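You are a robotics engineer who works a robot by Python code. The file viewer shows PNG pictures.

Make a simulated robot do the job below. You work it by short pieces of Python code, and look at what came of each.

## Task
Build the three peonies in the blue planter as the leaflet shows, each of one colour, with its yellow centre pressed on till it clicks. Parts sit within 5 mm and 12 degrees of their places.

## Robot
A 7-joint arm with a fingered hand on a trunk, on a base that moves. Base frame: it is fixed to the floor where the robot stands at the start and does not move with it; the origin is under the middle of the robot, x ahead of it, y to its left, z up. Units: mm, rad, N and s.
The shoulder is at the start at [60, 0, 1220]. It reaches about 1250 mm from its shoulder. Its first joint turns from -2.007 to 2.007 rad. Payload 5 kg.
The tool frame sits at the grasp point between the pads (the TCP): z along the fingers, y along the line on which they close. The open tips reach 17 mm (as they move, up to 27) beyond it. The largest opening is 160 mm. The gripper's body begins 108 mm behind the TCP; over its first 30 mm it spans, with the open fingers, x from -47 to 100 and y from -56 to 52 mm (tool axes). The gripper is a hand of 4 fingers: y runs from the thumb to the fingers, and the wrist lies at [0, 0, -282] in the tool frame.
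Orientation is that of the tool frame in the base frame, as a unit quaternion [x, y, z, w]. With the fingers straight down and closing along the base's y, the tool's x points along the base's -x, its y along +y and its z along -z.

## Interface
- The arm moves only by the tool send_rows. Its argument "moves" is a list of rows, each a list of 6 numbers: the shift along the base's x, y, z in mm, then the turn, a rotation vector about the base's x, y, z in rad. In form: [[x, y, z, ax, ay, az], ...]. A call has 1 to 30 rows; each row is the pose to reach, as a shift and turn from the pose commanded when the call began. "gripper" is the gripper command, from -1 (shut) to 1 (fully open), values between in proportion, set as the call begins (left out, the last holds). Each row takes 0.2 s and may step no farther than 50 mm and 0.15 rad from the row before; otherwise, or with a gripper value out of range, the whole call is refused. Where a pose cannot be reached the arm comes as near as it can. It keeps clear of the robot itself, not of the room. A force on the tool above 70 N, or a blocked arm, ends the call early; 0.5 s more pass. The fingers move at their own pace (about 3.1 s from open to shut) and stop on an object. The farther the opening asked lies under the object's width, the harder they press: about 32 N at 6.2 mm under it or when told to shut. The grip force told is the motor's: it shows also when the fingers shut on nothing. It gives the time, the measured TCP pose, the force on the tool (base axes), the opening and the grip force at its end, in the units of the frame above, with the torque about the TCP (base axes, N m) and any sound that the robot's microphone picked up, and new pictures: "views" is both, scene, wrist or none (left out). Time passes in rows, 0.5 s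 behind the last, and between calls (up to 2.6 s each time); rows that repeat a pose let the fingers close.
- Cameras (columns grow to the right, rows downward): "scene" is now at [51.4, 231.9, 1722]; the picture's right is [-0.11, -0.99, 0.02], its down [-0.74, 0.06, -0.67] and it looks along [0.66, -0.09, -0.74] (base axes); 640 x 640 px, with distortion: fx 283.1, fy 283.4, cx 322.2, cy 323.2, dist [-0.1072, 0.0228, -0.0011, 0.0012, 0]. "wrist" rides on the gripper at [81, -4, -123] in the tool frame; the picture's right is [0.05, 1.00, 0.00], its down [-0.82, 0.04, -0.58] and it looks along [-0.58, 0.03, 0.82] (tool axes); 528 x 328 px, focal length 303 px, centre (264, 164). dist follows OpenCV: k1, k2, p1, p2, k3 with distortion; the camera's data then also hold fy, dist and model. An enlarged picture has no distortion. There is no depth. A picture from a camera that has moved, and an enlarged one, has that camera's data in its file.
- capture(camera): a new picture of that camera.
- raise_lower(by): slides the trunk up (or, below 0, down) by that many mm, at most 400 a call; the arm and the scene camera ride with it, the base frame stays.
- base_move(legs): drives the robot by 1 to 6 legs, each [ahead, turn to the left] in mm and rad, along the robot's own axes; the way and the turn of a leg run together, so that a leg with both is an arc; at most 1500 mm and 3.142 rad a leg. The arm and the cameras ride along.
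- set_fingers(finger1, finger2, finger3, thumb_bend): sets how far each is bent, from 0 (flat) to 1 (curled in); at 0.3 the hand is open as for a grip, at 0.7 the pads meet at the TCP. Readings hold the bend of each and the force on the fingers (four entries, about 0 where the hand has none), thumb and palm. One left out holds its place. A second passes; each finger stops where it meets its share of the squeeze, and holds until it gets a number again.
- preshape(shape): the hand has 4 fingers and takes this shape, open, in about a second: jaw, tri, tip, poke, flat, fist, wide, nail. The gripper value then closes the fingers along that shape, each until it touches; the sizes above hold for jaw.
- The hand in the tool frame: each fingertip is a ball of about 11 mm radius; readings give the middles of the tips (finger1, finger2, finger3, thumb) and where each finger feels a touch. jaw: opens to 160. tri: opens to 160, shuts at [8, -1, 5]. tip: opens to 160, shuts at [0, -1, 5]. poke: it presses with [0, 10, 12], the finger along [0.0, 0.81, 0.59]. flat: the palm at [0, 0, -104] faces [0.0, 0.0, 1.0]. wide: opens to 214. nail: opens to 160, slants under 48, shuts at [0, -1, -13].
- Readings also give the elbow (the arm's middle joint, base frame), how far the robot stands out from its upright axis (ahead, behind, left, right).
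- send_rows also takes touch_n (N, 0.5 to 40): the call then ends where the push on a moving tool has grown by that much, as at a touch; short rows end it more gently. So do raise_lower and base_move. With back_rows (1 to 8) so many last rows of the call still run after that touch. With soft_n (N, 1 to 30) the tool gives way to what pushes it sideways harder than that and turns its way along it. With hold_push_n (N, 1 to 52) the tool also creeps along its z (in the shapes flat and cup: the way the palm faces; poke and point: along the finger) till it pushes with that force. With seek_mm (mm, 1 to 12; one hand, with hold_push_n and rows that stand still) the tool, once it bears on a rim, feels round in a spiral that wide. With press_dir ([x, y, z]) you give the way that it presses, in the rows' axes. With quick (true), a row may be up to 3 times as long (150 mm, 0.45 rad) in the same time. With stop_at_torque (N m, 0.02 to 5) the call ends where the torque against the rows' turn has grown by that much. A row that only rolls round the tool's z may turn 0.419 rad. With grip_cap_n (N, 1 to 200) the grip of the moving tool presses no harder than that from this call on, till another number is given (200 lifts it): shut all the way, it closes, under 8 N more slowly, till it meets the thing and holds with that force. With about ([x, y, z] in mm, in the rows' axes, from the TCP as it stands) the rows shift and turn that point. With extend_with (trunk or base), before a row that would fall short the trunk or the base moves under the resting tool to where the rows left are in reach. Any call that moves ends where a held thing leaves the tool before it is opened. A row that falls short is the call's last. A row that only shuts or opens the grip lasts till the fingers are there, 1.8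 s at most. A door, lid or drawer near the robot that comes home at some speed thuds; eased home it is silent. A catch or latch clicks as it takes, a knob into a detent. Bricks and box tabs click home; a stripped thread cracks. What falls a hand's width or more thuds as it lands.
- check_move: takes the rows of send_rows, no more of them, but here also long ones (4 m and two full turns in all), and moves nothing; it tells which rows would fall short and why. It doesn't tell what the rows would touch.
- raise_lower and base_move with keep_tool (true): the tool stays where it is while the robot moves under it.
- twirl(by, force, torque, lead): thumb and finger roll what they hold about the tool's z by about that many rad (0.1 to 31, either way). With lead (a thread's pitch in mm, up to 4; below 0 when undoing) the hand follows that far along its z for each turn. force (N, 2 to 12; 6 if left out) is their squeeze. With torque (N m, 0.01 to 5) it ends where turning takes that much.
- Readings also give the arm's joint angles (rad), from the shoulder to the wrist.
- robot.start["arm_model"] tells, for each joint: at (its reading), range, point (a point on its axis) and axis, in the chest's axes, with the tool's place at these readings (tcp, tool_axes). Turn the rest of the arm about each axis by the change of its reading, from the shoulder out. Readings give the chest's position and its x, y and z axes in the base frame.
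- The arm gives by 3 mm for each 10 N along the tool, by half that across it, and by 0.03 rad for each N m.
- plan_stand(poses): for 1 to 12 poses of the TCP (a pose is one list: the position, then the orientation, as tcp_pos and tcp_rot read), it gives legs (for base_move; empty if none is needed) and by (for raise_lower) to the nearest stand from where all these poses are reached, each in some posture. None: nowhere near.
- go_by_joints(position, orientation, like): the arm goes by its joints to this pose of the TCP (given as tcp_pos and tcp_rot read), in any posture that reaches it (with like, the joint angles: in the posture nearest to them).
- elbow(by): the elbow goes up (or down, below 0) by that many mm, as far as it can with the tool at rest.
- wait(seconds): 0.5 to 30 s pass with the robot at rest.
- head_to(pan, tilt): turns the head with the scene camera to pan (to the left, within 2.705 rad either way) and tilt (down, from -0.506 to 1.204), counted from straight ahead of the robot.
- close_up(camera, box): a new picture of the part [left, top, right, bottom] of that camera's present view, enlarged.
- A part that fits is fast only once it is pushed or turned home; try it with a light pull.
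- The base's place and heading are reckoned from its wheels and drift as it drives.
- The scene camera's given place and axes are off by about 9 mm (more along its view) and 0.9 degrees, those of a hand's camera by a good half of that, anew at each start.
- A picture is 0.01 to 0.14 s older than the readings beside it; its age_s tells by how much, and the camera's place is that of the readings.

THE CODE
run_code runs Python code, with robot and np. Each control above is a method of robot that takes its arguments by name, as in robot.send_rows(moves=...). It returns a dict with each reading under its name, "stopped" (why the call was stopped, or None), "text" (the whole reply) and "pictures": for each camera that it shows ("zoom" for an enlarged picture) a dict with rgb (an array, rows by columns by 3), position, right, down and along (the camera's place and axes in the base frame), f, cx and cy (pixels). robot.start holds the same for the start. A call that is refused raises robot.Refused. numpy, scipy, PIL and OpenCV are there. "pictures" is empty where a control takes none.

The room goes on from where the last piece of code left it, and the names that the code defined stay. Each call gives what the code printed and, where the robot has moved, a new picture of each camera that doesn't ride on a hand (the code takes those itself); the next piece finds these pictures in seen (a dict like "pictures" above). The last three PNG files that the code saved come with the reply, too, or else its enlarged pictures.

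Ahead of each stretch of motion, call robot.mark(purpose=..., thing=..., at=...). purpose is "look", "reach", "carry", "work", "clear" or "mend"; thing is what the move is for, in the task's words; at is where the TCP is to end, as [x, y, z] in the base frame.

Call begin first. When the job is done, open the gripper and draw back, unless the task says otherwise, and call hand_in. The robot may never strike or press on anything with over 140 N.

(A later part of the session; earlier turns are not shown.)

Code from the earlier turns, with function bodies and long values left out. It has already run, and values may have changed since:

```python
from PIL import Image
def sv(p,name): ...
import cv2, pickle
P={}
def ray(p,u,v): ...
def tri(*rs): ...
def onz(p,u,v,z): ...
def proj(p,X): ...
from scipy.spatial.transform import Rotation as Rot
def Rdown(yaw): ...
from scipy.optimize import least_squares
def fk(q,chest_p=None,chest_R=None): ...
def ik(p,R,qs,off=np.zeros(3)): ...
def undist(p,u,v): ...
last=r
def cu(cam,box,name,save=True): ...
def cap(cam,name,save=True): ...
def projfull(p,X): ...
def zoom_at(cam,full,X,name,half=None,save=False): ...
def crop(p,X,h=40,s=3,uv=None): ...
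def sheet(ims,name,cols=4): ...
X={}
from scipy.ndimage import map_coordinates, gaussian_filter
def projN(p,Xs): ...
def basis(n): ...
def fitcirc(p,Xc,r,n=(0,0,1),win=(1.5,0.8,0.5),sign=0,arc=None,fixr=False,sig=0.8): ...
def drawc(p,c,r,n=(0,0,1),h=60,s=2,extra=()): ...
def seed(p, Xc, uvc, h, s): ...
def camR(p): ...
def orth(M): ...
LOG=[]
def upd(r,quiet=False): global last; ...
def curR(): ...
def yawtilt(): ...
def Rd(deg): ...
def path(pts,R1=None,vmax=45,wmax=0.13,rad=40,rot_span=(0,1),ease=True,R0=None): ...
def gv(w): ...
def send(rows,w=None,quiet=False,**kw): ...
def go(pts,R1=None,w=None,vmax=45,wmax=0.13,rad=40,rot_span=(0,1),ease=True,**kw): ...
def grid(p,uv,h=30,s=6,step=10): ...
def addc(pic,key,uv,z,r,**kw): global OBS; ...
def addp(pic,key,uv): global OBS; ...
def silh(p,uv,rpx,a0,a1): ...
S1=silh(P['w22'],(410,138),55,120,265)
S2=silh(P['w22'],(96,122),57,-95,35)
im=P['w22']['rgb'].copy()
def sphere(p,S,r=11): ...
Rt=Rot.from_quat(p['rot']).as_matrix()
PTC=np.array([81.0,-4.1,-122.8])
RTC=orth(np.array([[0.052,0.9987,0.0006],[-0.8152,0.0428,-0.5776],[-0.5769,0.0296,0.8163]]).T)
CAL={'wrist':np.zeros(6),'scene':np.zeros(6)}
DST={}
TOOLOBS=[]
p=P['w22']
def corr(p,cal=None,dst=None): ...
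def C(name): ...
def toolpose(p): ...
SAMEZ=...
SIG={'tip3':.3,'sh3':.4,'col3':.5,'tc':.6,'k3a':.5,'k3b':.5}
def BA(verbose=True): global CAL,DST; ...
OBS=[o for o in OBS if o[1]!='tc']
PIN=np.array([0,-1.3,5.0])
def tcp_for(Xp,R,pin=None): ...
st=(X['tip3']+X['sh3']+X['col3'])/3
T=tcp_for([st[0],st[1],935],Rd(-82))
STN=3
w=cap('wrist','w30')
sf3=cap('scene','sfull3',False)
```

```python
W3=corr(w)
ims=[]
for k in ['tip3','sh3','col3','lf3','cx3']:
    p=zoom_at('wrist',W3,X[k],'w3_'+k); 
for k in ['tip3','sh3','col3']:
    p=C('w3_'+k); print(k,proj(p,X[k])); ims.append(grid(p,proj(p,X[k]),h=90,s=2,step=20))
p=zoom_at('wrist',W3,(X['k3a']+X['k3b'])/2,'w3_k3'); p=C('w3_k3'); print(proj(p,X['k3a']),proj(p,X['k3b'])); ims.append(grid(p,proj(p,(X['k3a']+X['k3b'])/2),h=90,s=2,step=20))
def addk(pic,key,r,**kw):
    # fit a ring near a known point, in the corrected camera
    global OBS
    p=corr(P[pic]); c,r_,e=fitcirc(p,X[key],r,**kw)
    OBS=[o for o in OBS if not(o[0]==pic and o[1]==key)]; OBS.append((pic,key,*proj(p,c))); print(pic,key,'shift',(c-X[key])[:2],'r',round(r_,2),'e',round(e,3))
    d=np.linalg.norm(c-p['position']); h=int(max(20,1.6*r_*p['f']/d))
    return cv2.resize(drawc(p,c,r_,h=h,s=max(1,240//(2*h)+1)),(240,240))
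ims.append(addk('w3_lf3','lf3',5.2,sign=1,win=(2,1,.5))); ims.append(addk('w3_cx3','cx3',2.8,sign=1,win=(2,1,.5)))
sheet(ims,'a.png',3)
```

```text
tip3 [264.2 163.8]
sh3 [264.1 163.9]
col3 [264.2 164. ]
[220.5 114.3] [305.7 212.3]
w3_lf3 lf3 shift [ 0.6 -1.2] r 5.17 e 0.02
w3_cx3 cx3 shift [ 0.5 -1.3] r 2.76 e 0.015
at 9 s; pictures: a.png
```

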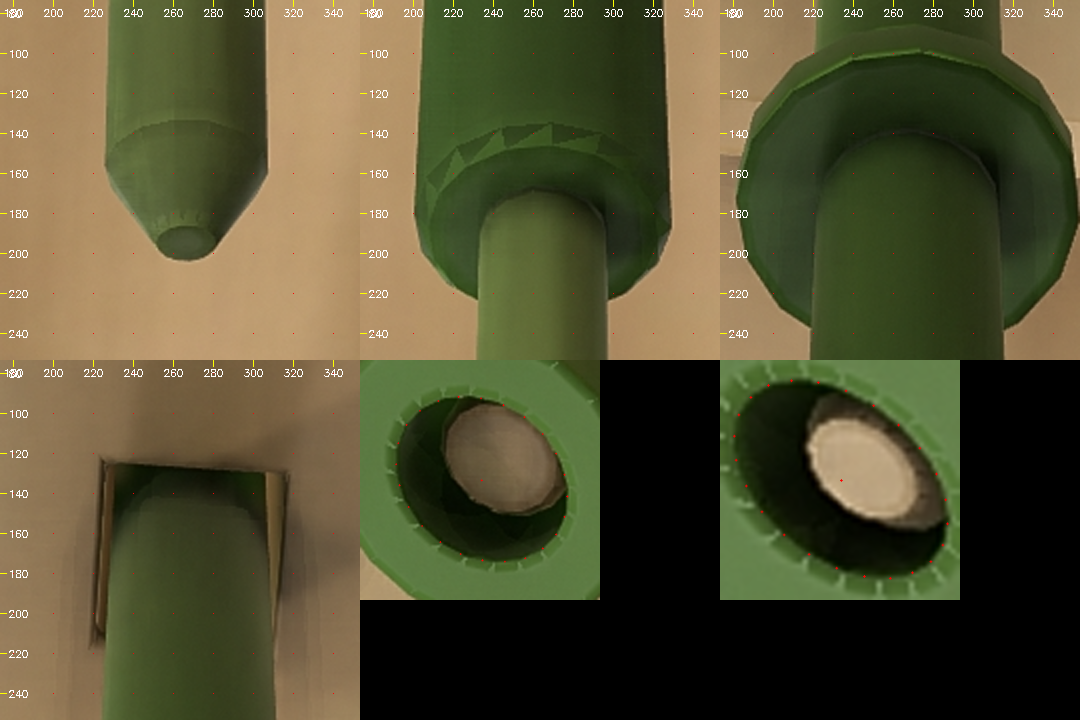

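```python
import inspect
addp('w3_tip3','tip3',(266,195)); addp('w3_sh3','sh3',(265,187)); addp('w3_col3','col3',(267,172)); addp('w3_k3','k3a',(224,122))
SP=0.6;SR=0.0012
def BA(verbose=True):
    global CAL,DST
    keys=sorted({o[1] for o in OBS}); sts=sorted({(P[o[0]]['cam'],P[o[0]]['st']) for o in OBS})
    x0=np.r_[CAL['wrist'],CAL['scene'],np.concatenate([DST.get(s,np.zeros(6)) for s in sts]),np.concatenate([X[k] for k in keys])]
    for o in OBS: corr(P[o[0]])
    oi=np.array([keys.index(o[1]) for o in OBS]); si=np.array([sts.index((P[o[0]]['cam'],P[o[0]]['st'])) for o in OBS]); ci=np.array([int(P[o[0]]['cam']=='scene') for o in OBS])
    R0=np.array([P[o[0]]['_R'] for o in OBS]); p0=np.array([P[o[0]]['position'] for o in OBS])
    dc=np.array([[(o[2]-P[o[0]]['cx'])/P[o[0]]['f'],(o[3]-P[o[0]]['cy'])/P[o[0]]['f'],1] for o in OBS]); dc/=np.linalg.norm(dc,axis=1)[:,None]
    sg=np.array([max(SIG.get(o[1],0),.25 if P[o[0]]['cam']=='scene' else .12) for o in OBS])
    def errs(x):
        cal=x[:12].reshape(2,6); d=x[12:12+6*len(sts)].reshape(-1,6); Y=x[12+6*len(sts):].reshape(-1,3)
        pos=p0+np.einsum('nij,nj->ni',R0,cal[ci,:3])+d[si,:3]
        R=Rot.from_rotvec(d[:,3:]).as_matrix()[si]@R0@Rot.from_rotvec(cal[:,3:]).as_matrix()[ci]
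        D=np.einsum('nij,nj->ni',R,dc); return np.cross(Y[oi]-pos,D),cal,d,Y
    def f(x):
        E,cal,d,Y=errs(x); r=[(E/sg[:,None]).ravel(),cal[0,:3]/3,cal[0,3:]/.006,cal[1,:3]/6,cal[1,3:]/.01,(d[:,:3]/SP).ravel(),(d[:,3:]/SR).ravel()]
        for g in SAMEZ:
            z=np.array([Y[keys.index(k),2] for k in g if k in keys])
            if len(z)>1: r.append((z-z.mean())/.25)
        for nm,t,u,v,s_ in TOOLOBS:
            p=P[nm]; dd=np.array([(u-p['cx'])/p['f'],(v-p['cy'])/p['f'],1]); dd/=np.linalg.norm(dd)
            r.append(np.cross(t-PTC-RTC@cal[0,:3],RTC@Rot.from_rotvec(cal[0,3:]).apply(dd))/s_)
        return np.concatenate(r)
    xs=np.r_[np.tile([1,1,1,.002,.002,.002],2+len(sts)),np.ones(3*len(keys))]
    s=least_squares(f,x0,x_scale=xs,loss='soft_l1',f_scale=2,max_nfev=40)
    E,cal,d,Y=errs(s.x); CAL={'wrist':cal[0],'scene':cal[1]}; DST.update({k:d[i] for i,k in enumerate(sts)})
    for i,k in enumerate(keys): X[k]=Y[i].copy()
    cov=np.linalg.pinv(s.jac.T@s.jac); sd=np.sqrt(np.diag(cov))
    e=np.linalg.norm(E,axis=1)
    print('cost',round(s.cost,1),'rms',np.sqrt((e**2).mean()).round(2),'worst',[(OBS[i][:2],e[i].round(2).item()) for i in np.argsort(-e)[:3]])
    print('wrist',cal[0,:3],np.degrees(cal[0,3:]).round(2).tolist(),'sd',sd[:3],np.degrees(sd[3:6]).round(2).tolist(),'scene',cal[1,:3],np.degrees(cal[1,3:]).round(2).tolist())
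    print('stations',{k[0][0]+str(k[1]):(d[i,:3].round(1).tolist(),np.linalg.norm(d[i,3:]).round(4).item()) for i,k in enumerate(sts) if k[1]>STN-4})
    if verbose:
        for i,k in enumerate(keys):
            if verbose is True or k in verbose: print(k,Y[i],sd[12+6*len(sts)+3*i:][:3])
def truetool(p):
    # tool pose of a wrist picture after the adjustment
    t,R=toolpose(p); d=DST.get(('wrist',p['st']))
    if d is not None:
        Rd_=Rot.from_rotvec(d[3:]).as_matrix(); t=p['position']+d[:3]+Rd_@(t-p['position']); R=Rd_@R
    return t,R
BA(['tip3','sh3','col3','h1','h2','h3'])
t,R=truetool(w); print(t)
for k in ['tip3','sh3','col3']: print(k,R.T@(X[k]-t))
print(robot.capture(camera='wrist')['pictures']['wrist']['position'],w['position'])
```

```text
cost 7.8 rms 0.12 worst [(('w2_tip3', 'sh3'), 0.41), (('w3_col3', 'col3'), 0.3), (('s1_st3', 'col3'), 0.28)]
wrist [ 0.2 -2.3 -5.2] [0.03, 0.17, -0.11] sd [0.8 0.7 2.4] [0.11, 0.1, 0.13] scene [ 1.6  0.5 11.3] [-0.2, 0.43, -0.25]
stations {'s1': ([0.0, -0.0, -0.1], 0.0001), 'w1': ([-0.1, -0.0, 0.1], 0.0003), 'w2': ([0.1, -0.4, 0.2], 0.0008), 'w3': ([-0.1, 0.5, -0.2], 0.0008)}
col3 [845.6 293.4 906.2] [0.9 1.3 1.9]
h1 [675.3 110.7 866.3] [1.1 1.2 1.7]
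h2 [701.2  -1.1 866.3] [1.1 1.1 1.7]
h3 [ 727.2 -112.7  866.3] [1.1 0.9 1.7]
sh3 [845.7 293.5 971.3] [0.9 1.3 1.9]
tip3 [ 845.7  293.1 1008.2] [0.8 1.3 1.9]
[845.4 291.6 939.8]
tip3 [  1.4   0.3 -68.4]
sh3 [  1.8   0.5 -31.5]
col3 [ 1.8  0.5 33.5]
[ 830.4  370.9 1062.7] [ 830.4  370.9 1062.7]
at 9 s; pictures: none, as the robot has not moved
```

```python
p=C('s30'); t,R=truetool(w)
im,(u0,v0)=crop(p,t+R@np.array([0,-33,-15]),60,6); im=im.copy()
for q in ([0,-33.2,4],[0,-43,-6],[0,-53,-16],[11,-33.2,4],[-11,-33.2,4],[0,-53,-46]):
    u,v=proj(p,t+R@np.array(q)); cv2.circle(im,(int((u-u0+.5)*6),int((v-v0+.5)*6)),3,(255,0,0),-1)
for z in (850,870,890):
    u,v=proj(p,[845.6,293.4,z]); cv2.circle(im,(int((u-u0+.5)*6),int((v-v0+.5)*6)),3,(255,255,0),-1)
Image.fromarray(im).save('a.png')
```

```text
at 9 s; pictures: a.png
```

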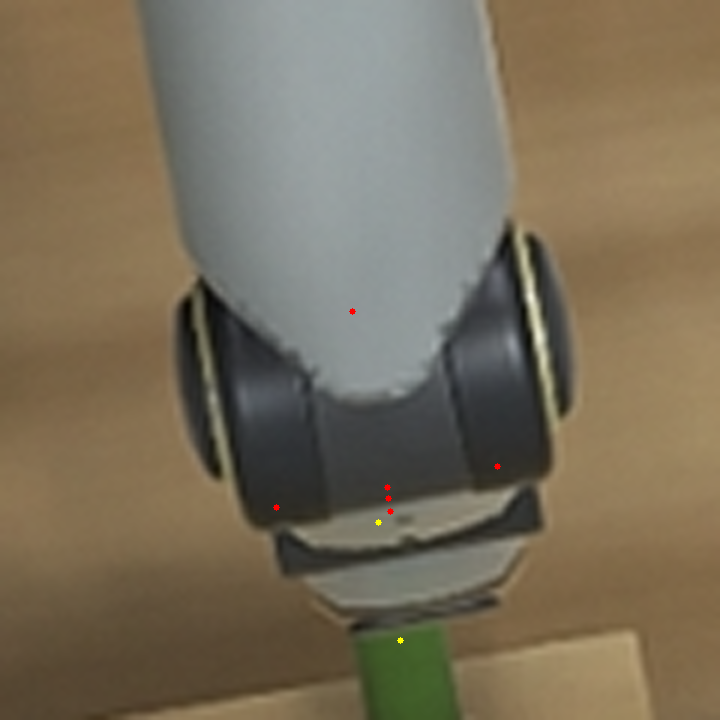

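```python
d=R@np.array([2.2,1.6,0]); d[2]=0
robot.mark(purpose='reach',thing='stem',at=(np.array(last['tcp_pos'])+d).tolist())
send([list(d)+[0,0,0]]*5,w=0,grip_cap_n=18)
print(last['fingertips'],last['finger forces'],last['text'][-400:])
STN=4
w=cap('wrist','w40'); print(toolpose(w)[0])
```

```text
t 10.8 p [846.7, 296.2, 941.7] yaw/tilt [-82.1, -0.2, -0.0] F [-0.5, -0.5, -0.5] w 7.3 gf 0.1 stop None ['mean force: [-0.01, 0.09, 0.04]', "joints allow a turn about the tool's z of: [3.491, -4.014]"]
[[30.5, 125.3, -14.7], [0.3, 12.7, 7.2], [-30.4, 124.8, -14.3], [-0.4, -17.8, 4.1]] [0.0, 0.3, 0.1, 0.0, 0.3, 0.0]  -0.183, 0.726, 0.421]
elbow: [533.9, 124.1, 1543.1]
joints allow a turn about the tool's z of: [3.491, -4.014]
trunk travel left (down, up): [-575.0, 415.0]
robot x, y, heading: [112.0, 0.9, 0.003]
stands out: [877.0, 309.0, 400.0, 350.0]
chest position: [130.8, -1.0, 1222.0]
chest axes: [[0.9999, 0.0027, -0.0142], [-0.0027, 1.0, -0.0002], [0.0142, 0.0002, 0.9999]]
head pan, tilt: [-0.106, 0.826]
[846.6 295.4 940. ]
at 11 s; pictures: scene, w40.png
```

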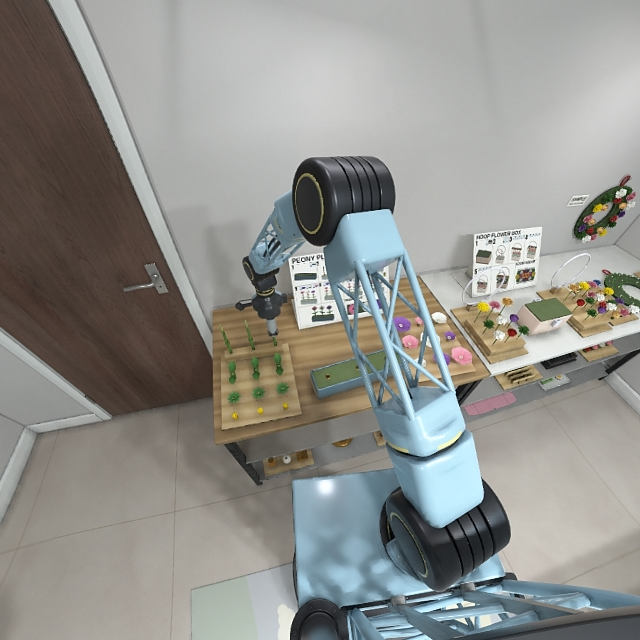

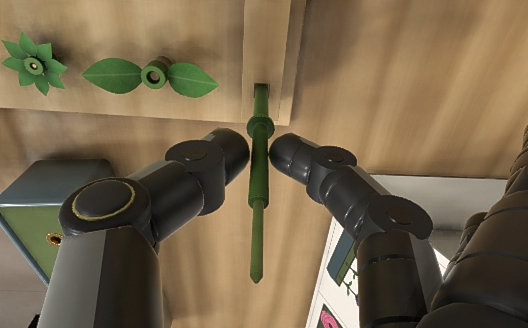

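```python
upd(robot.wait(seconds=0.5)); print(last['fingertips'],last['finger forces'],last['bend']); print(last['text'])
w=cap('wrist','w40',False); print(toolpose(w)[0])
cu('wrist',[215,115,305,190],'w41')
```

```text
t 11.3 p [846.8, 296.3, 941.6] yaw/tilt [-82.1, -0.2, -0.0] F [0.0, 0.9, -0.3] w 6.1 gf 18.3 stop None ['mean force: [0.15, -0.21, 0.51]', 'touch: [-, [-0.1, 3.2, 6.0], -, [1.3, -6.4, 2.9]]']
[[29.8, 119.9, -10.9], [0.5, 11.5, 5.9], [-30.6, 120.2, -10.8], [0.1, -15.6, 4.5]] [0.1, 11.4, 0.0, 0.0, 11.2, 0.0] [0.06, 0.7, 0.06, 0.68]
clock: 11.3
tcp_pos: [846.8, 296.3, 941.6]
tcp_rot: [0.657, 0.754, -0.001, -0.001]
contact_force: [0.0, 0.9, -0.3]
mean force: [0.15, -0.21, 0.51]
wrist_torque: [-0.04, 0.04, -0.03]
gripper_width: 6.1
gripper_force: 18.3
shape: tip
bend: [0.06, 0.7, 0.06, 0.68]
finger forces: [0.1, 11.4, 0.0, 0.0, 11.2, 0.0]
fingertips: [[29.8, 119.9, -10.9], [0.5, 11.5, 5.9], [-30.6, 120.2, -10.8], [0.1, -15.6, 4.5]]
touch: [-, [-0.1, 3.2, 6.0], -, [1.3, -6.4, 2.9]]
joint angles: [-0.304, 0.784, 0.166, 1.637, -0.183, 0.726, 0.421]
elbow: [533.9, 124.1, 1543.1]
trunk travel left (down, up): [-575.0, 415.0]
robot x, y, heading: [112.0, 0.9, 0.003]
stands out: [873.0, 309.0, 400.0, 350.0]
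chest position: [130.8, -1.0, 1222.0]
chest axes: [[0.9999, 0.0027, -0.0143], [-0.0027, 1.0, -0.0002], [0.0143, 0.0003, 0.9999]]
head pan, tilt: [-0.106, 0.826]
[846.6 295.4 939.9]
at 11 s; pictures: scene, w41.png
```

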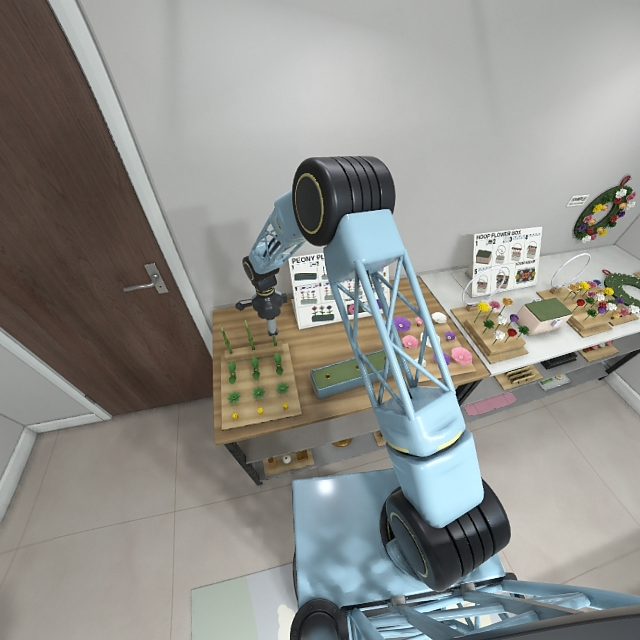

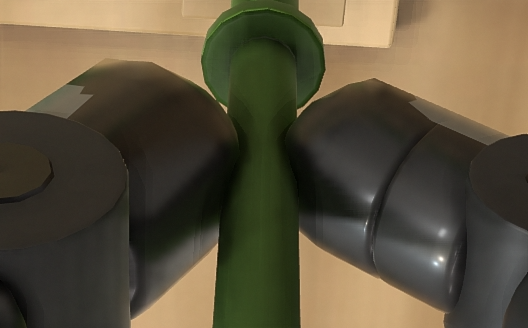

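```python
CMD=np.array([846.8,294.3,940.2]); CMDR=Rd(-82)
def path(pts,R1=None,vmax=45,wmax=0.13,rad=40,rot_span=(0,1),ease=True):
    p0=CMD.copy(); R0=CMDR
    W=[p0]+[np.array(p,float) for p in pts]
    Q=[W[0]]
    for i in range(1,len(W)-1):
        a,b,c=W[i-1],W[i],W[i+1]; l1=np.linalg.norm(b-a); l2=np.linalg.norm(c-b)
        rd=rad[i-1] if hasattr(rad,'__len__') else rad
        d1=min(rd,l1*(1 if i==1 else .5)); d2=min(rd,l2*(1 if i==len(W)-2 else .5))
        s=b+(a-b)/max(l1,1e-6)*d1; e=b+(c-b)/max(l2,1e-6)*d2
        for t in np.linspace(0,1,12): Q.append((1-t)**2*s+2*t*(1-t)*b+t*t*e)
    Q.append(W[-1]); Q=np.array(Q); S=np.r_[0,np.cumsum(np.linalg.norm(np.diff(Q,axis=0),axis=1))]; L=S[-1]
    rv=np.zeros(3) if R1 is None else (R1*R0.inv()).as_rotvec()
    for n in range(1,61):
        t=np.arange(n+1)/n
        if ease and n>2:
            k=min(3,n/2); tt=np.arange(n)+.5; v=np.minimum(1,np.minimum(tt,n-tt)/k); u=np.r_[0,np.cumsum(v)]/v.sum()
        else: u=t
        pos=np.stack([np.interp(u*L,S,Q[:,j]) for j in range(3)],1)-p0
        f=np.clip((u-rot_span[0])/(rot_span[1]-rot_span[0]),0,1)
        if np.linalg.norm(np.diff(pos,axis=0),axis=1).max()<=vmax and np.diff(f).max()*np.linalg.norm(rv)<=wmax: break
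    return np.c_[pos,f[:,None]*rv][1:]
def send(rows,w=None,quiet=False,**kw):
    global CMD,CMDR,STN
    if w is not None: kw['gripper']=gv(w)
    rows=np.round(np.asarray(rows,float),4)
    r=robot.send_rows(moves=rows.tolist(),**kw); STN+=1
    if r['stopped'] or 'hold_push_n' in kw or 'soft_n' in kw:
        CMD=np.array(r['tcp_pos'],float)
        if np.abs(rows[:,3:]).max()>0 or 'soft_n' in kw: CMDR=Rot.from_quat(r['tcp_rot'])
    else:
        CMD=CMD+rows[-1,:3]; CMDR=Rot.from_rotvec(rows[-1,3:])*CMDR
    upd(r,quiet)
    if not quiet: print('   cmd',CMD,'read-cmd',np.array(r['tcp_pos'])-CMD)
    return r
def upd(r,quiet=False):
    global last
    last=r; LOG.append({k:v for k,v in r.items() if k!='pictures'})
    if not quiet:
        extra=[l for l in r['text'].split('\n') if not any(l.startswith(s) for s in('clock','tcp_','contact_force:','wrist_torque','gripper_','shape','bend','finger forces','fingertips','joint angles','elbow','trunk','robot x','stands','chest','head pan','joints allow'))]
        print('t',r['clock'],'p',r['tcp_pos'],'yaw/tilt',yawtilt(),'F',r['contact_force'],'w',r['gripper_width'],'gf',r['gripper_force'],'ff',r['finger forces'],'stop',r['stopped'],extra)
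    return r
W4=corr(w)
for k in ['tip3','sh3','col3']: zoom_at('wrist',W4,X[k],'w4_'+k)
T=tcp_for([X['h3'][0],X['h3'][1],1030],Rd(-82))
robot.mark(purpose='carry',thing='stem',at=T.tolist())
rows1=[[0,0,z,0,0,0] for z in (5,15,30,48)]
c0=CMD.copy(); CMD=c0+[0,0,48]; rows2=path([[c0[0],c0[1],1042],T],None,rad=40); CMD=c0
rows2[:,2]+=48
rows=np.r_[rows1,rows2[1:]]; print(len(rows),np.linalg.norm(np.diff(rows[:,:3],axis=0),axis=1))
send(rows)
w=cap('wrist','w50'); sf=cap('scene','sfull',False); print(toolpose(w)[0])
zoom_at('scene',sf,X['h3']+[0,0,100],'s50',save=True)
```

```text
17 [10.  15.  18.  27.9 33.1 41.9 42.  42.  42.  42.  42.  42.  42.  35.  21.   7. ]
t 15.2 p [727.4, -108.8, 1035.4] yaw/tilt [-81.9, -0.3, -0.2] F [-0.3, -0.1, -0.7] w 5.9 gf 18.1 ff [0.0, 15.1, 0.0, 0.0, 15.1, 0.1] stop None ['touch: [-, [0.4, 2.5, 4.5], -, [1.2, -5.9, 4.0]]']
   cmd [ 728.5 -112.6 1035. ] read-cmd [-1.1  3.8  0.4]
[ 726.9 -109.4 1034.5]
at 15 s; pictures: scene, w50.png, s50.png
```

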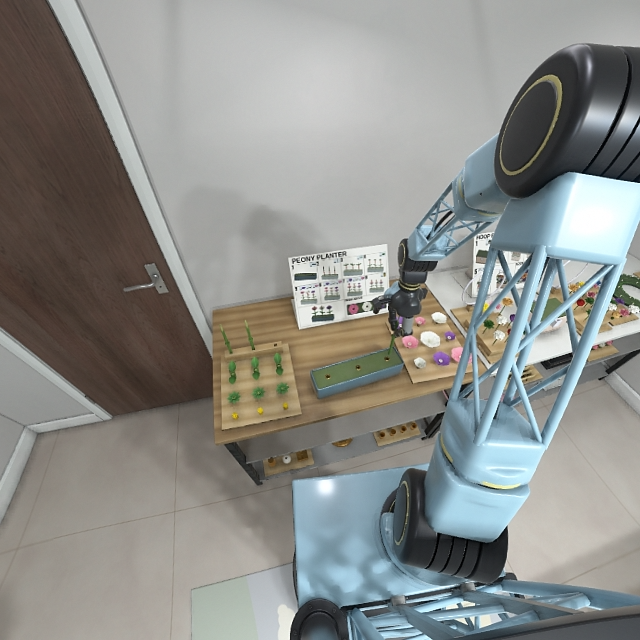

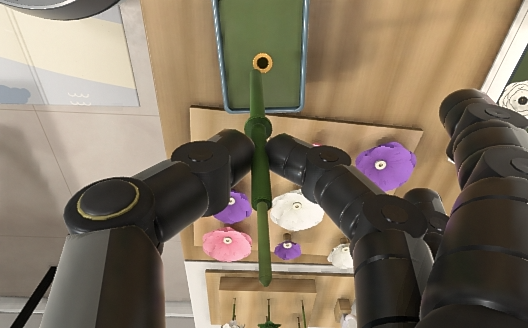

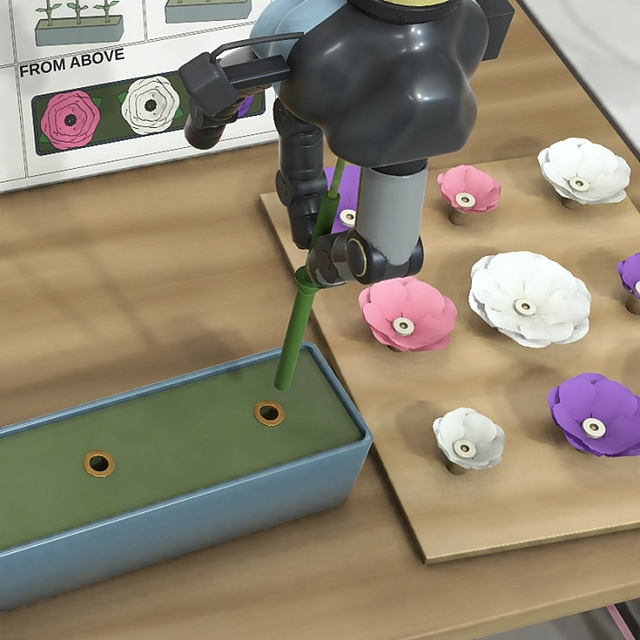

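```python
RING={'h':(9.6,dict(sign=(-1,.7,0),win=(3,1.5,.8))),'l':(5.2,dict(sign=1,win=(2,1,.5))),'c':(2.8,dict(sign=1,win=(1.5,1,.6))),'p':(2.8,dict(sign=1,win=(1.8,1,.6))),'w':(2.8,dict(sign=1,win=(1.8,1,.6)))}
def marks(cam,full,keys,tag):
    F=corr(full); ims=[]
    for k in keys:
        nm=tag+'_'+k; zoom_at(cam,F,X[k],nm); r_,kw=RING[k[0]]; ims.append(addk(nm,k,r_,**kw))
    return ims
ims=marks('wrist',w,['h3','purL','whL','pinkL','purS'],'w5')
ims+=marks('scene',sf,['h1','h2','h3','whS','purM','pinkM','whL','whM','pinkS','lf3','cx1'],'s5')
sheet(ims,'a.png',4)
W=corr(w); 
a=cu('wrist',[215,45,303,100],'w5_bot'); b=cu('wrist',[175,170,351,295],'w5_top')
```

```text
w5_h3 h3 shift [-0.9 -0.4] r 9.38 e 0.014
w5_purL purL shift [-0.9 -0.2] r 2.73 e 0.025
w5_whL whL shift [-0.9 -0.3] r 2.74 e 0.03
w5_pinkL pinkL shift [-1.  -0.4] r 2.73 e 0.038
w5_purS purS shift [-1.  -0.2] r 2.74 e 0.029
s5_h1 h1 shift [0.  0.3] r 9.35 e 0.067
s5_h2 h2 shift [0.2 0.4] r 9.39 e 0.099
s5_h3 h3 shift [0.2 0.4] r 9.4 e 0.118
s5_whS whS shift [0.2 0.4] r 2.73 e 0.11
s5_purM purM shift [0.3 0.3] r 2.73 e 0.131
s5_pinkM pinkM shift [0.2 0.5] r 2.79 e 0.141
s5_whL whL shift [0.3 0.3] r 2.77 e 0.125
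s5_whM whM shift [0.7 0.3] r 2.72 e 0.139
s5_pinkS pinkS shift [0.4 0.5] r 2.79 e 0.155
s5_lf3 lf3 shift [0.1 0.5] r 5.16 e 0.123
s5_cx1 cx1 shift [0.1 0.4] r 2.87 e 0.101
at 15 s; pictures: a.png, w5_bot.png, w5_top.png
```

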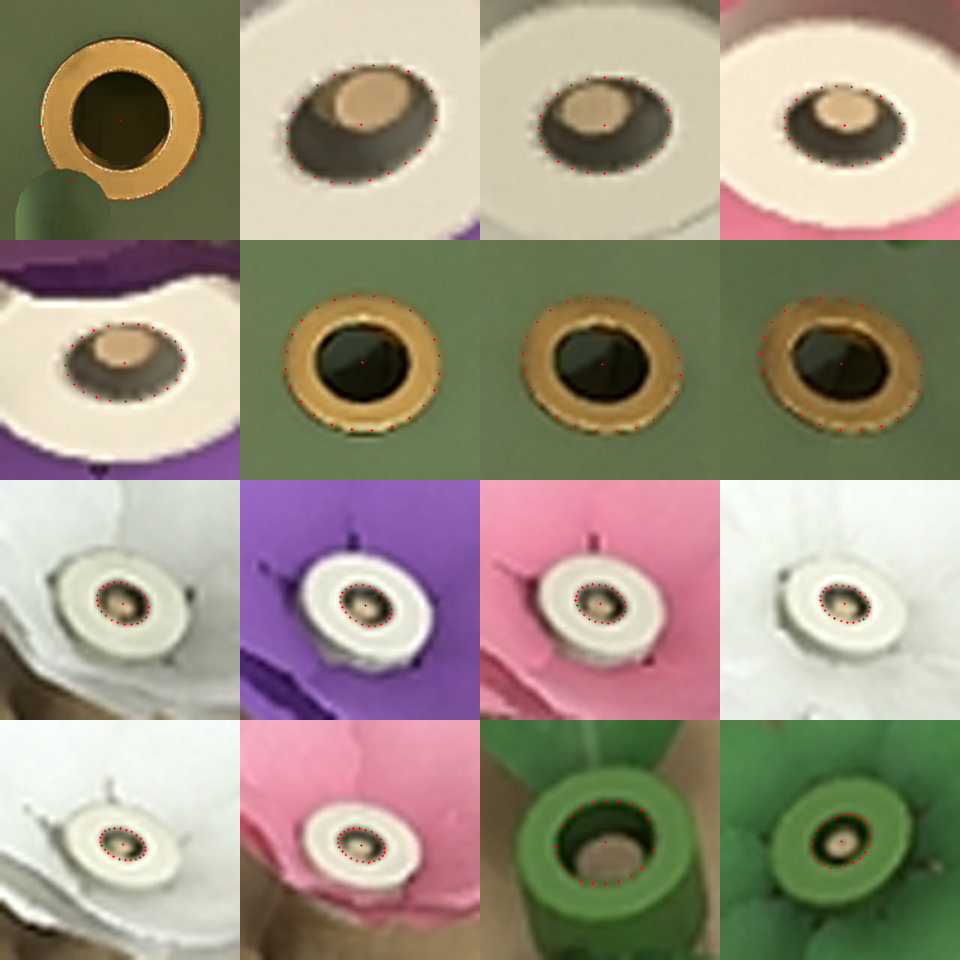

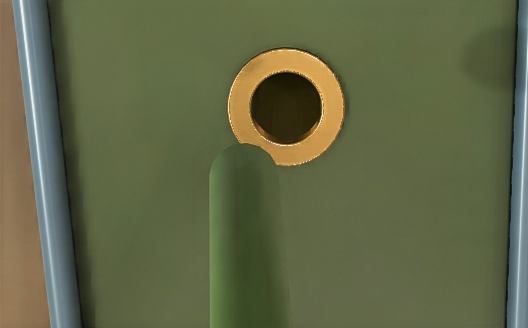

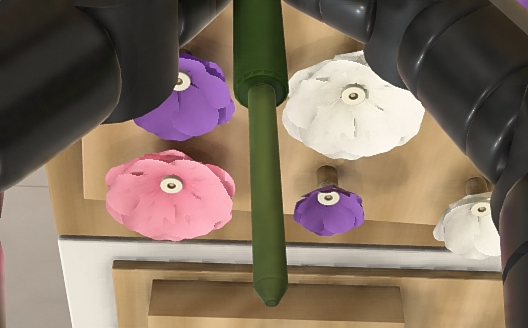

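```python
BA(['h1','h2','h3'])
def edges_cyl(p,A,d,segs,win,step=2.0,sig=0.8):
    im=p['rgb'].astype(float); im=np.stack([gaussian_filter(im[...,c],sig) for c in range(3)],-1); H,Wd=im.shape[:2]
    out=[]
    for s0,s1,r in segs:
        for s in np.arange(s0,s1,step):
            c=A+s*d; v=c-p['position']; n=np.cross(d,v); n/=np.linalg.norm(n)
            for sg in (-1,1):
                rs=np.linspace(r-win,r+win,41); uv=projN(p,c+sg*rs[:,None]*n)
                if uv.min()<1 or uv[:,0].max()>Wd-2 or uv[:,1].max()>H-2: continue
                val=np.stack([map_coordinates(im[...,k],[uv[:,1],uv[:,0]],order=1) for k in range(3)],-1)
                px=np.linalg.norm(uv[1]-uv[0]); G=np.linalg.norm(np.gradient(val,axis=0),axis=-1)/px
                i=G.argmax()
                if G[i]<4 or i in(0,40): continue
                Wt=np.maximum(G-.7*G[i],0)*(np.abs(np.arange(41)-i)<8); q=(Wt@uv)/Wt.sum()
                out.append((q[0],q[1],sg,r))
    return np.array(out).reshape(-1,4)
def fitcyl(pics,A,d,segs,wins=(2.5,1.2,.7),prior=None,show='a.png'):
    # A: a point of the axis (its z stays), d: direction (up); segs per picture: (s0,s1,radius)
    A=np.array(A,float); d=np.array(d,float)/np.linalg.norm(d)
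    for win in wins:
        E=[edges_cyl(p,A,d,sg,win) for p,sg in zip(pics,segs)]
        Ds=[np.array([ray(p,*e[:2])[1] for e in Ei]).reshape(-1,3) for p,Ei in zip(pics,E)]
        def f(x):
            a=np.r_[x[:2],A[2]]; dd=np.r_[x[2:4],1]; dd/=np.linalg.norm(dd); r=[]
            for p,Ei,D in zip(pics,E,Ds):
                n=np.cross(dd,D); n/=np.linalg.norm(n,axis=1)[:,None]
                r.append((n@(p['position']-a))*Ei[:,2]-Ei[:,3]-x[4])
            r.append([x[4]*.3])
            if prior is not None: r.append(prior(a,dd))
            return np.concatenate(r)
        s=least_squares(f,np.r_[A[:2],d[:2]/d[2],0],loss='cauchy',f_scale=.15,x_scale=[1,1,.01,.01,1])
        A=np.r_[s.x[:2],A[2]]; d=np.r_[s.x[2:4],1]; d/=np.linalg.norm(d)
    print('axis',A,'tilt deg',np.degrees(d[:2]).round(2).tolist(),'dr',round(s.x[4],2),'med',np.median(np.abs(s.fun)).round(3),'n',[len(e) for e in E])
    if show:
        ims=[]
        for p,Ei in zip(pics,E):
            im=p['rgb'].copy()
            for e in Ei: im[int(round(e[1])),int(round(e[0]))]=(255,0,0)
            for s_ in np.arange(-140,90,10):
                u,v=proj(p,A+s_*d); cv2.circle(im,(int(round(u)),int(round(v))),1,(255,255,0),-1)
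            if im.shape[0]==640:
                u,v=proj(p,A-20*d); u=int(np.clip(u,132,508)); v=int(np.clip(v,100,540)); 
                im=cv2.resize(im[v-100:v+100,u-132:u+132],None,fx=2,fy=2)
            ims.append(im)
        sheet(ims,show,2)
    return A,d
t,R=truetool(w); print(t)
A0=t+R@np.array([0,-1.7,4]); d0=-R@np.array([0,-.05,1])
RS=4.6;RP=2.25
pics=[C('w5_bot'),C('w5_top'),C('s50')]
A,d=fitcyl(pics,A0,d0,[[(-115,-60,RS)],[(20,34,RS),(42,68,RP)],[(-115,-45,RS),(15,33,RS),(42,60,RP)]])
print('in tool',R.T@(A-t),(R.T@d).round(3).tolist())
p=C('s50'); Image.fromarray(grid(p,proj(p,A-118*d),h=30,s=8)).save('b.png')
```

```text
cost 9.1 rms 0.11 worst [(('w2_tip3', 'sh3'), 0.42), (('w3_col3', 'col3'), 0.3), (('s1_st3', 'col3'), 0.28)]
wrist [ 0.4 -2.4 -6.3] [0.03, 0.16, -0.07] sd [0.7 0.7 1.7] [0.08, 0.08, 0.09] scene [ 1.1 -0.1  9.7] [-0.22, 0.45, -0.2]
stations {'s5': ([0.1, -0.1, -0.0], 0.0002), 'w2': ([0.1, -0.5, 0.3], 0.0006), 'w3': ([-0.2, 0.5, -0.2], 0.0008), 'w5': ([0.2, 0.0, -0.1], 0.0004)}
h1 [674.9 111.2 866.8] [0.7 0.9 1.5]
h2 [700.8  -0.6 866.9] [0.7 0.8 1.5]
h3 [ 726.7 -112.4  866.9] [0.7 0.7 1.5]
[ 727.2 -109.3 1034.4]
axis [ 725.5 -109.4 1030.4] tilt deg [2.59, 0.38] dr -0.13 med 0.062 n [33, 40, 99]
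in tool [ 0.2 -1.7  4. ] [-0.004, 0.041, -0.999]
at 15 s; pictures: a.png, b.png
```

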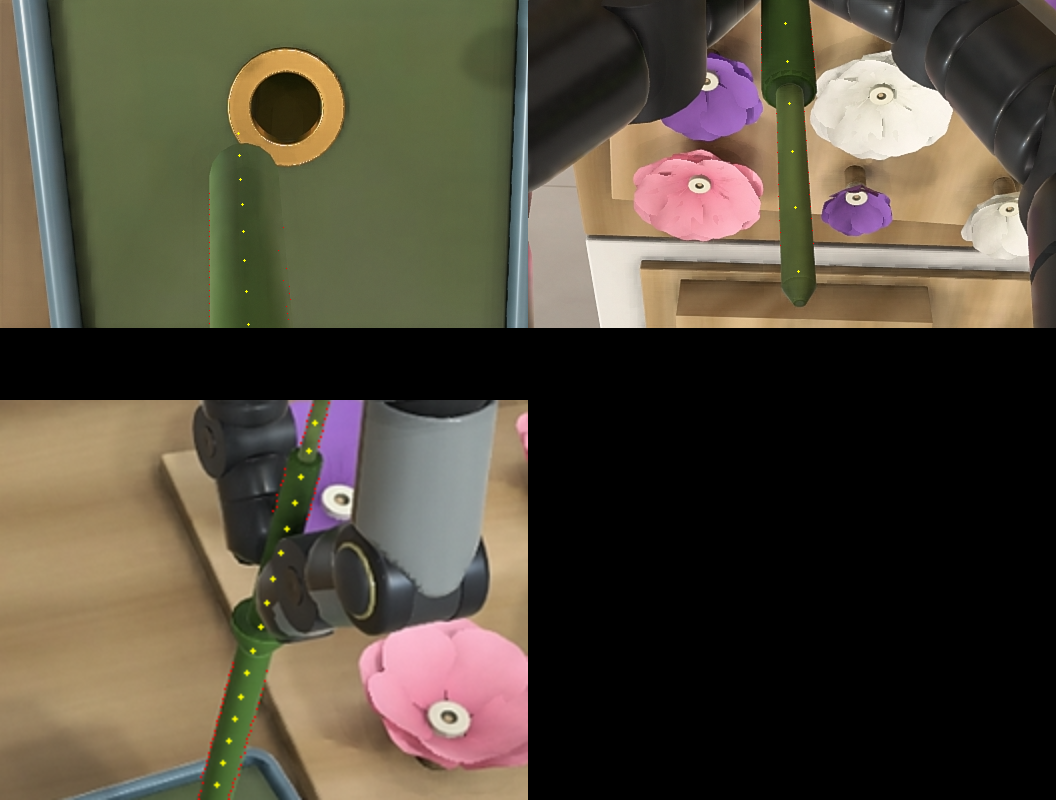

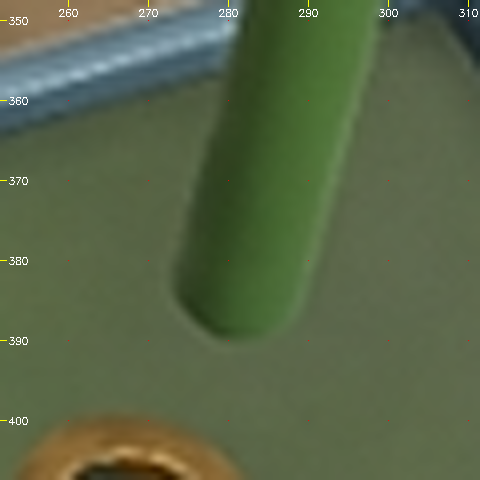

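```python
x,e=tri(ray(p,281,383.5),(A,d)); sb=(x-A)@d; print('foot',x,sb,e)
def align_move(A,d,s_ref,target,t,dyaw=0):
    # relative move that makes axis d vertical and brings the axis point s_ref to target
    ax=np.cross(d,[0,0,1.]); Rr=Rot.from_euler('z',np.radians(dyaw))*Rot.from_rotvec(ax/ max(np.linalg.norm(ax),1e-9)*np.arcsin(min(1,np.linalg.norm(ax))))
    pt=A+s_ref*d; tn=np.array(target,float)-Rr.apply(pt-t)
    return tn-t,Rr
dp,Rr=align_move(A,d,sb,X['h3']+[0,0,5],t); print(dp,np.degrees(Rr.as_rotvec()))
ST_tool=(R.T@(A-t),R.T@d,sb)
robot.mark(purpose='carry',thing='stem',at=(CMD+dp).tolist())
go([CMD+dp],Rr*CMDR,vmax=14)
w=cap('wrist','w60',False); sf=cap('scene','sfull',False); print(toolpose(w)[0])
W=corr(w); zoom_at('wrist',W,X['h3']+[0,0,15],'w6_bot',save=True); cu('wrist',[175,170,351,295],'w6_top',False)
zoom_at('scene',corr(sf),X['h3']+[0,0,80],'s60',save=True)
```

```text
foot [ 719.8 -110.3  907.4] -123.17718650351942 [np.float64(0.19050102228793597), np.float64(0.19050102228809418)]
[  1.   -3.1 -35.3] [ 0.4 -2.6  0. ]
t 16.4 p [728.0, -113.6, 1001.9] yaw/tilt [-82.0, 2.3, 0.1] F [-0.9, -0.5, -0.1] w 5.9 gf 17.7 ff [0.1, 15.1, 0.1, 0.0, 15.1, 0.0] stop None ['touch: [-, [0.5, 2.6, 5.1], -, [0.8, -5.4, 3.9]]']
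   cmd [ 729.5 -115.6  999.7] read-cmd [-1.5  2.   2.2]
[ 728.4 -113.7  999.4]
at 16 s; pictures: scene, w6_bot.png, s60.png
```

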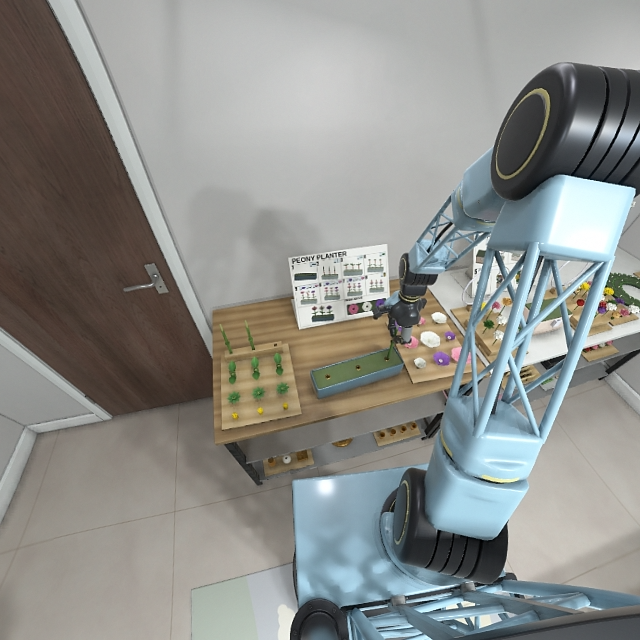

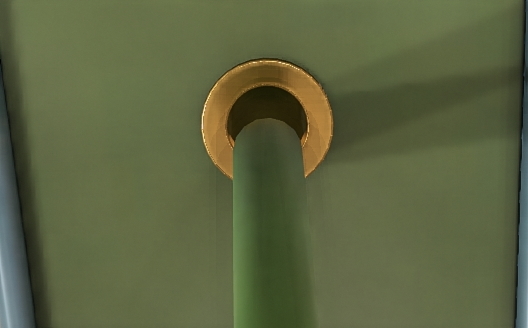

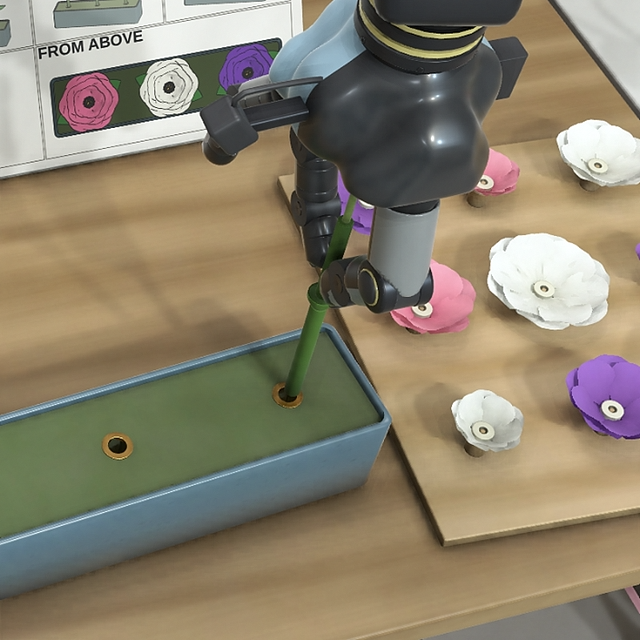

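```python
def shifted(p,key,r=None,**kw):
    # shift a corrected picture's camera sideways so that a landmark ring sits where it is known to be
    r0,kw0=RING[key[0]]; kw0=dict(kw0); kw0.update(kw)
    c,r_,e=fitcirc(p,X[key],r or r0,**kw0); print('  ',key,'shift',(c-X[key])[:2],'r',round(r_,2),'e',round(e,3)); return X[key]-c
def mv(p,dv): q=dict(p); q['position']=p['position']+dv; return q
RING['h']=(9.4,dict(sign=(-1,.7,0),win=(3,1.5,.8)))
dw=shifted(C('w6_bot'),'h3'); ds=shifted(C('s60'),'h3')
t,R=truetool(w); t=t+dw
A0=t+R@ST_tool[0]; d0=R@ST_tool[1]; print('pred',A0+sb*d0,np.degrees(d0[:2]))
pics=[mv(C('w6_bot'),dw),mv(C('w6_top'),dw),mv(C('s60'),ds)]
RS=4.5;RP=2.15
A,d=fitcyl(pics,A0,d0,[[(-118,-60,RS)],[(20,34,RS),(42,68,RP)],[(-115,-45,RS),(15,33,RS),(42,60,RP)]],show=None)
print('foot-hole',A+sb*d-X['h3'])
```

```text
h3 shift [0.6 0.4] r 9.39 e 0.03
   h3 shift [0.2 0.2] r 9.5 e 0.165
pred [ 726.5 -113.7  872.2] [-0.1 -0.2]
axis [ 726.3 -113.7  995.3] tilt deg [-0.02, -0.02] dr -0.04 med 0.083 n [43, 40, 101]
foot-hole [-0.4 -1.2  5.2]
at 16 s; pictures: none, as the robot has not moved
```

```python
off=X['h3']-(A+sb*d)
robot.mark(purpose='carry',thing='stem',at=(CMD+[off[0],off[1],-45]).tolist())
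rows=[[off[0],off[1],-z,0,0,0] for z in [1.5,4,8,13,18,23,28,32,35,38,41,44,47,50,53]]
z0=CMD[2]
send(rows,touch_n=5)
print('depth',z0-last['tcp_pos'][2]-5.2)
w=cap('wrist','w70')
```

```text
t 20.1 p [729.8, -111.8, 950.3] yaw/tilt [-82.0, 2.6, 0.2] F [-0.5, -0.2, 0.1] w 5.9 gf 18.6 ff [0.0, 16.1, 0.1, 0.0, 16.1, 0.0] stop stopped in row 15: the force on the tool changed by as much as was asked; the commanded pose now lies on the row's line, as far along as the tool got ['touch: [-, [0.8, 2.5, 4.9], -, [0.3, -5.8, 3.5]]', "stopped in row 15: the force on the tool changed by as much as was asked; the commanded pose now lies on the row's line, as far along as the tool got"]
   cmd [ 729.8 -111.8  950.3] read-cmd [0. 0. 0.]
depth 44.22420000000004
at 20 s; pictures: scene, w70.png
```

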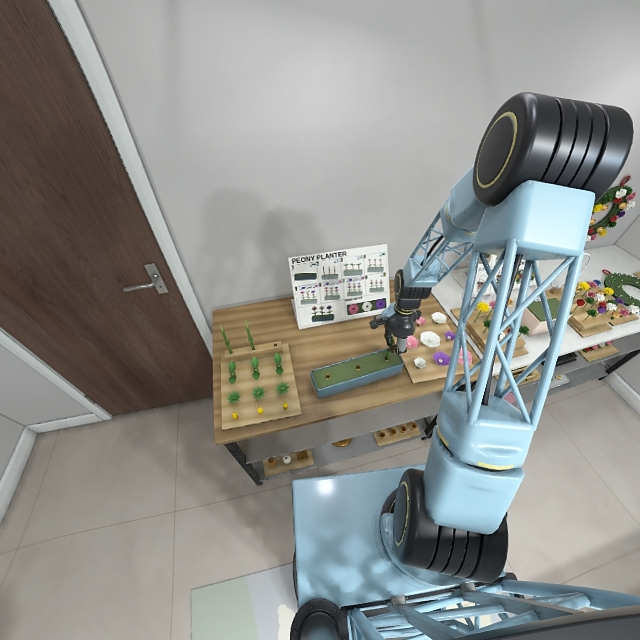

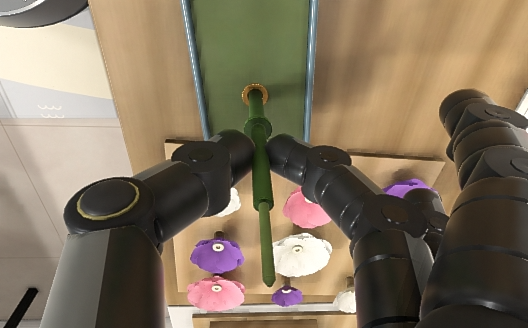

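```python
robot.mark(purpose='work',thing='stem',at=(CMD+[0,0,-3]).tolist())
send([[0,0,-z,0,0,0] for z in [1.5,3,4,4,4]])
w=cap('wrist','w71'); print(toolpose(w)[0],toolpose(P['w70'])[0])
```

```text
t 21.1 p [730.5, -112.7, 948.4] yaw/tilt [-82.1, 2.6, 0.2] F [-0.1, -0.1, 9.7] w 6.3 gf 17.7 ff [0.0, 17.9, 0.1, 0.0, 17.9, 0.0] stop None ['mean force: [0.19, -0.32, 9.22]', 'touch: [-, [0.7, 4.1, 4.7], -, [1.5, -6.1, 4.1]]']
   cmd [ 729.8 -111.8  946.3] read-cmd [ 0.7 -0.9  2.1]
[ 730.  -113.4  947.9] [ 727.6 -111.9  949.5]
at 21 s; pictures: scene, w71.png
```

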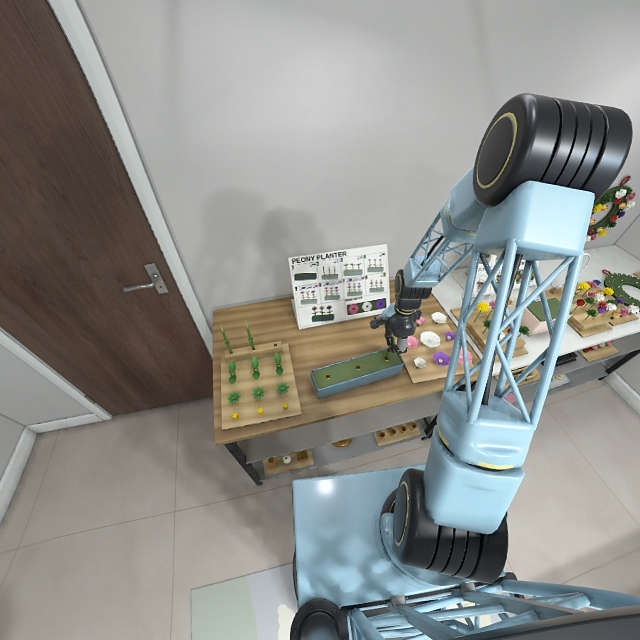

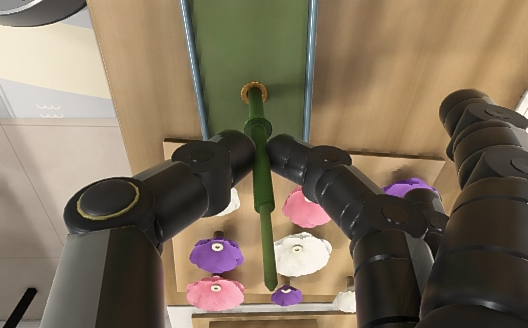

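```python
def send(rows,w=None,quiet=False,**kw):
    global CMD,CMDR,STN
    if w is not None: kw['gripper']=gv(w)
    rows=np.round(np.asarray(rows,float),4)
    r=robot.send_rows(moves=rows.tolist(),**kw); STN+=1
    if 'hold_push_n' in kw or 'soft_n' in kw:
        CMD=np.array(r['tcp_pos'],float)
    elif r['stopped']:
        import re
        m=re.search(r'row (\d+)',r['stopped']); i=int(m.group(1))-1 if m else len(rows)-1
        a=rows[i-1] if i>0 else np.zeros(6); b=rows[i]; v=b[:3]-a[:3]; got=np.array(r['tcp_pos'])-CMD
        f=((got-a[:3])@v)/max(v@v,1e-9); q=a+f*(b-a) if v@v>1e-6 else b
        CMD=CMD+q[:3]; CMDR=Rot.from_rotvec((a+np.clip(f,0,1)*(b-a))[3:])*CMDR
    else:
        CMD=CMD+rows[-1,:3]; CMDR=Rot.from_rotvec(rows[-1,3:])*CMDR
    upd(r,quiet)
    if not quiet: print('   cmd',CMD,'read-cmd',np.array(r['tcp_pos'])-CMD)
    return r
CMD=np.array([729.9,-114.4,946.0])
# the rack's stems from the first scene pictures
for i,g in ((2,[835.3,377.8]),(1,[824.8,462])):
    p=C('s1_st%d'%i)
    A,d=fitcyl([p],[g[0],g[1],935],[0,0,1],[[(-80,-40,RS),(-20,30,RS),(42,66,RP)]],prior=lambda a,dd,g=g:np.r_[(a[0]-g[0])*3,dd[0]*300],show=None)
    X['st%d'%i]=A
RST=CMDR
def chain(parts):
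    # parts: list of row blocks, each relative to the end of the one before
    out=[];p=np.zeros(3);Rr=Rot.identity()
    for b in parts:
        b=np.asarray(b,float)
        for row in b: out.append(np.r_[p+row[:3],(Rot.from_rotvec(row[3:])*Rr).as_rotvec()])
        p=out[-1][:3].copy();Rr=Rot.from_rotvec(out[-1][3:])
    return np.array(out)
def path_from(p0,*a,**k):
    global CMD
    c=CMD.copy(); CMD=np.array(p0,float)
    try: return path(*a,**k)
    finally: CMD=c
ex=RST.apply([1,0,0]); ex[2]=0
T=tcp_for(X['st2'],RST,np.array([0.2,-1.7,4])); print(T,ex)
robot.mark(purpose='clear',thing='stem',at=(CMD+[0,0,4]).tolist())
send([[0,0,3,0,0,0],[0,0,4,0,0,0]],w=44)
robot.mark(purpose='reach',thing='stem',at=T.tolist())
go([CMD+70*ex+[0,0,5],T-90*ex+[0,0,8],T],None,rad=45)
w=cap('wrist','w80'); sf=cap('scene','sfull',False); print(toolpose(w)[0])
zoom_at('scene',corr(sf),X['h3']+[0,0,80],'s80h3',save=True)
```

```text
axis [835.3 378.1 935. ] tilt deg [0.0, -0.06] dr -0.02 med 0.119 n [104]
axis [824.8 462.2 935. ] tilt deg [0.0, 0.11] dr 0.02 med 0.099 n [107]
[836.8 378.1 939.1] [-0.1  1.   0. ]
t 22.0 p [731.2, -112.6, 951.1] yaw/tilt [-82.0, 2.5, 0.1] F [-0.1, -0.8, 0.7] w 11.1 gf 0.0 ff [0.0, 0.3, 0.0, 0.0, 0.3, 0.1] stop None ['touch: [-, [0.8, 2.4, 4.2], -, [0.6, -5.9, 4.0]]']
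   cmd [ 729.9 -114.4  950. ] read-cmd [1.3 1.8 1.1]
t 25.6 p [836.6, 381.3, 938.9] yaw/tilt [-82.0, 2.5, 0.1] F [-0.2, 0.4, -0.3] w 45.0 gf 0.1 ff [0.0, 0.0, 0.0, 0.0, 0.1, 0.0] stop None []
   cmd [836.8 378.1 939.1] read-cmd [-0.2  3.2 -0.2]
[836.  381.  937.8]
at 26 s; pictures: scene, w80.png, s80h3.png
```

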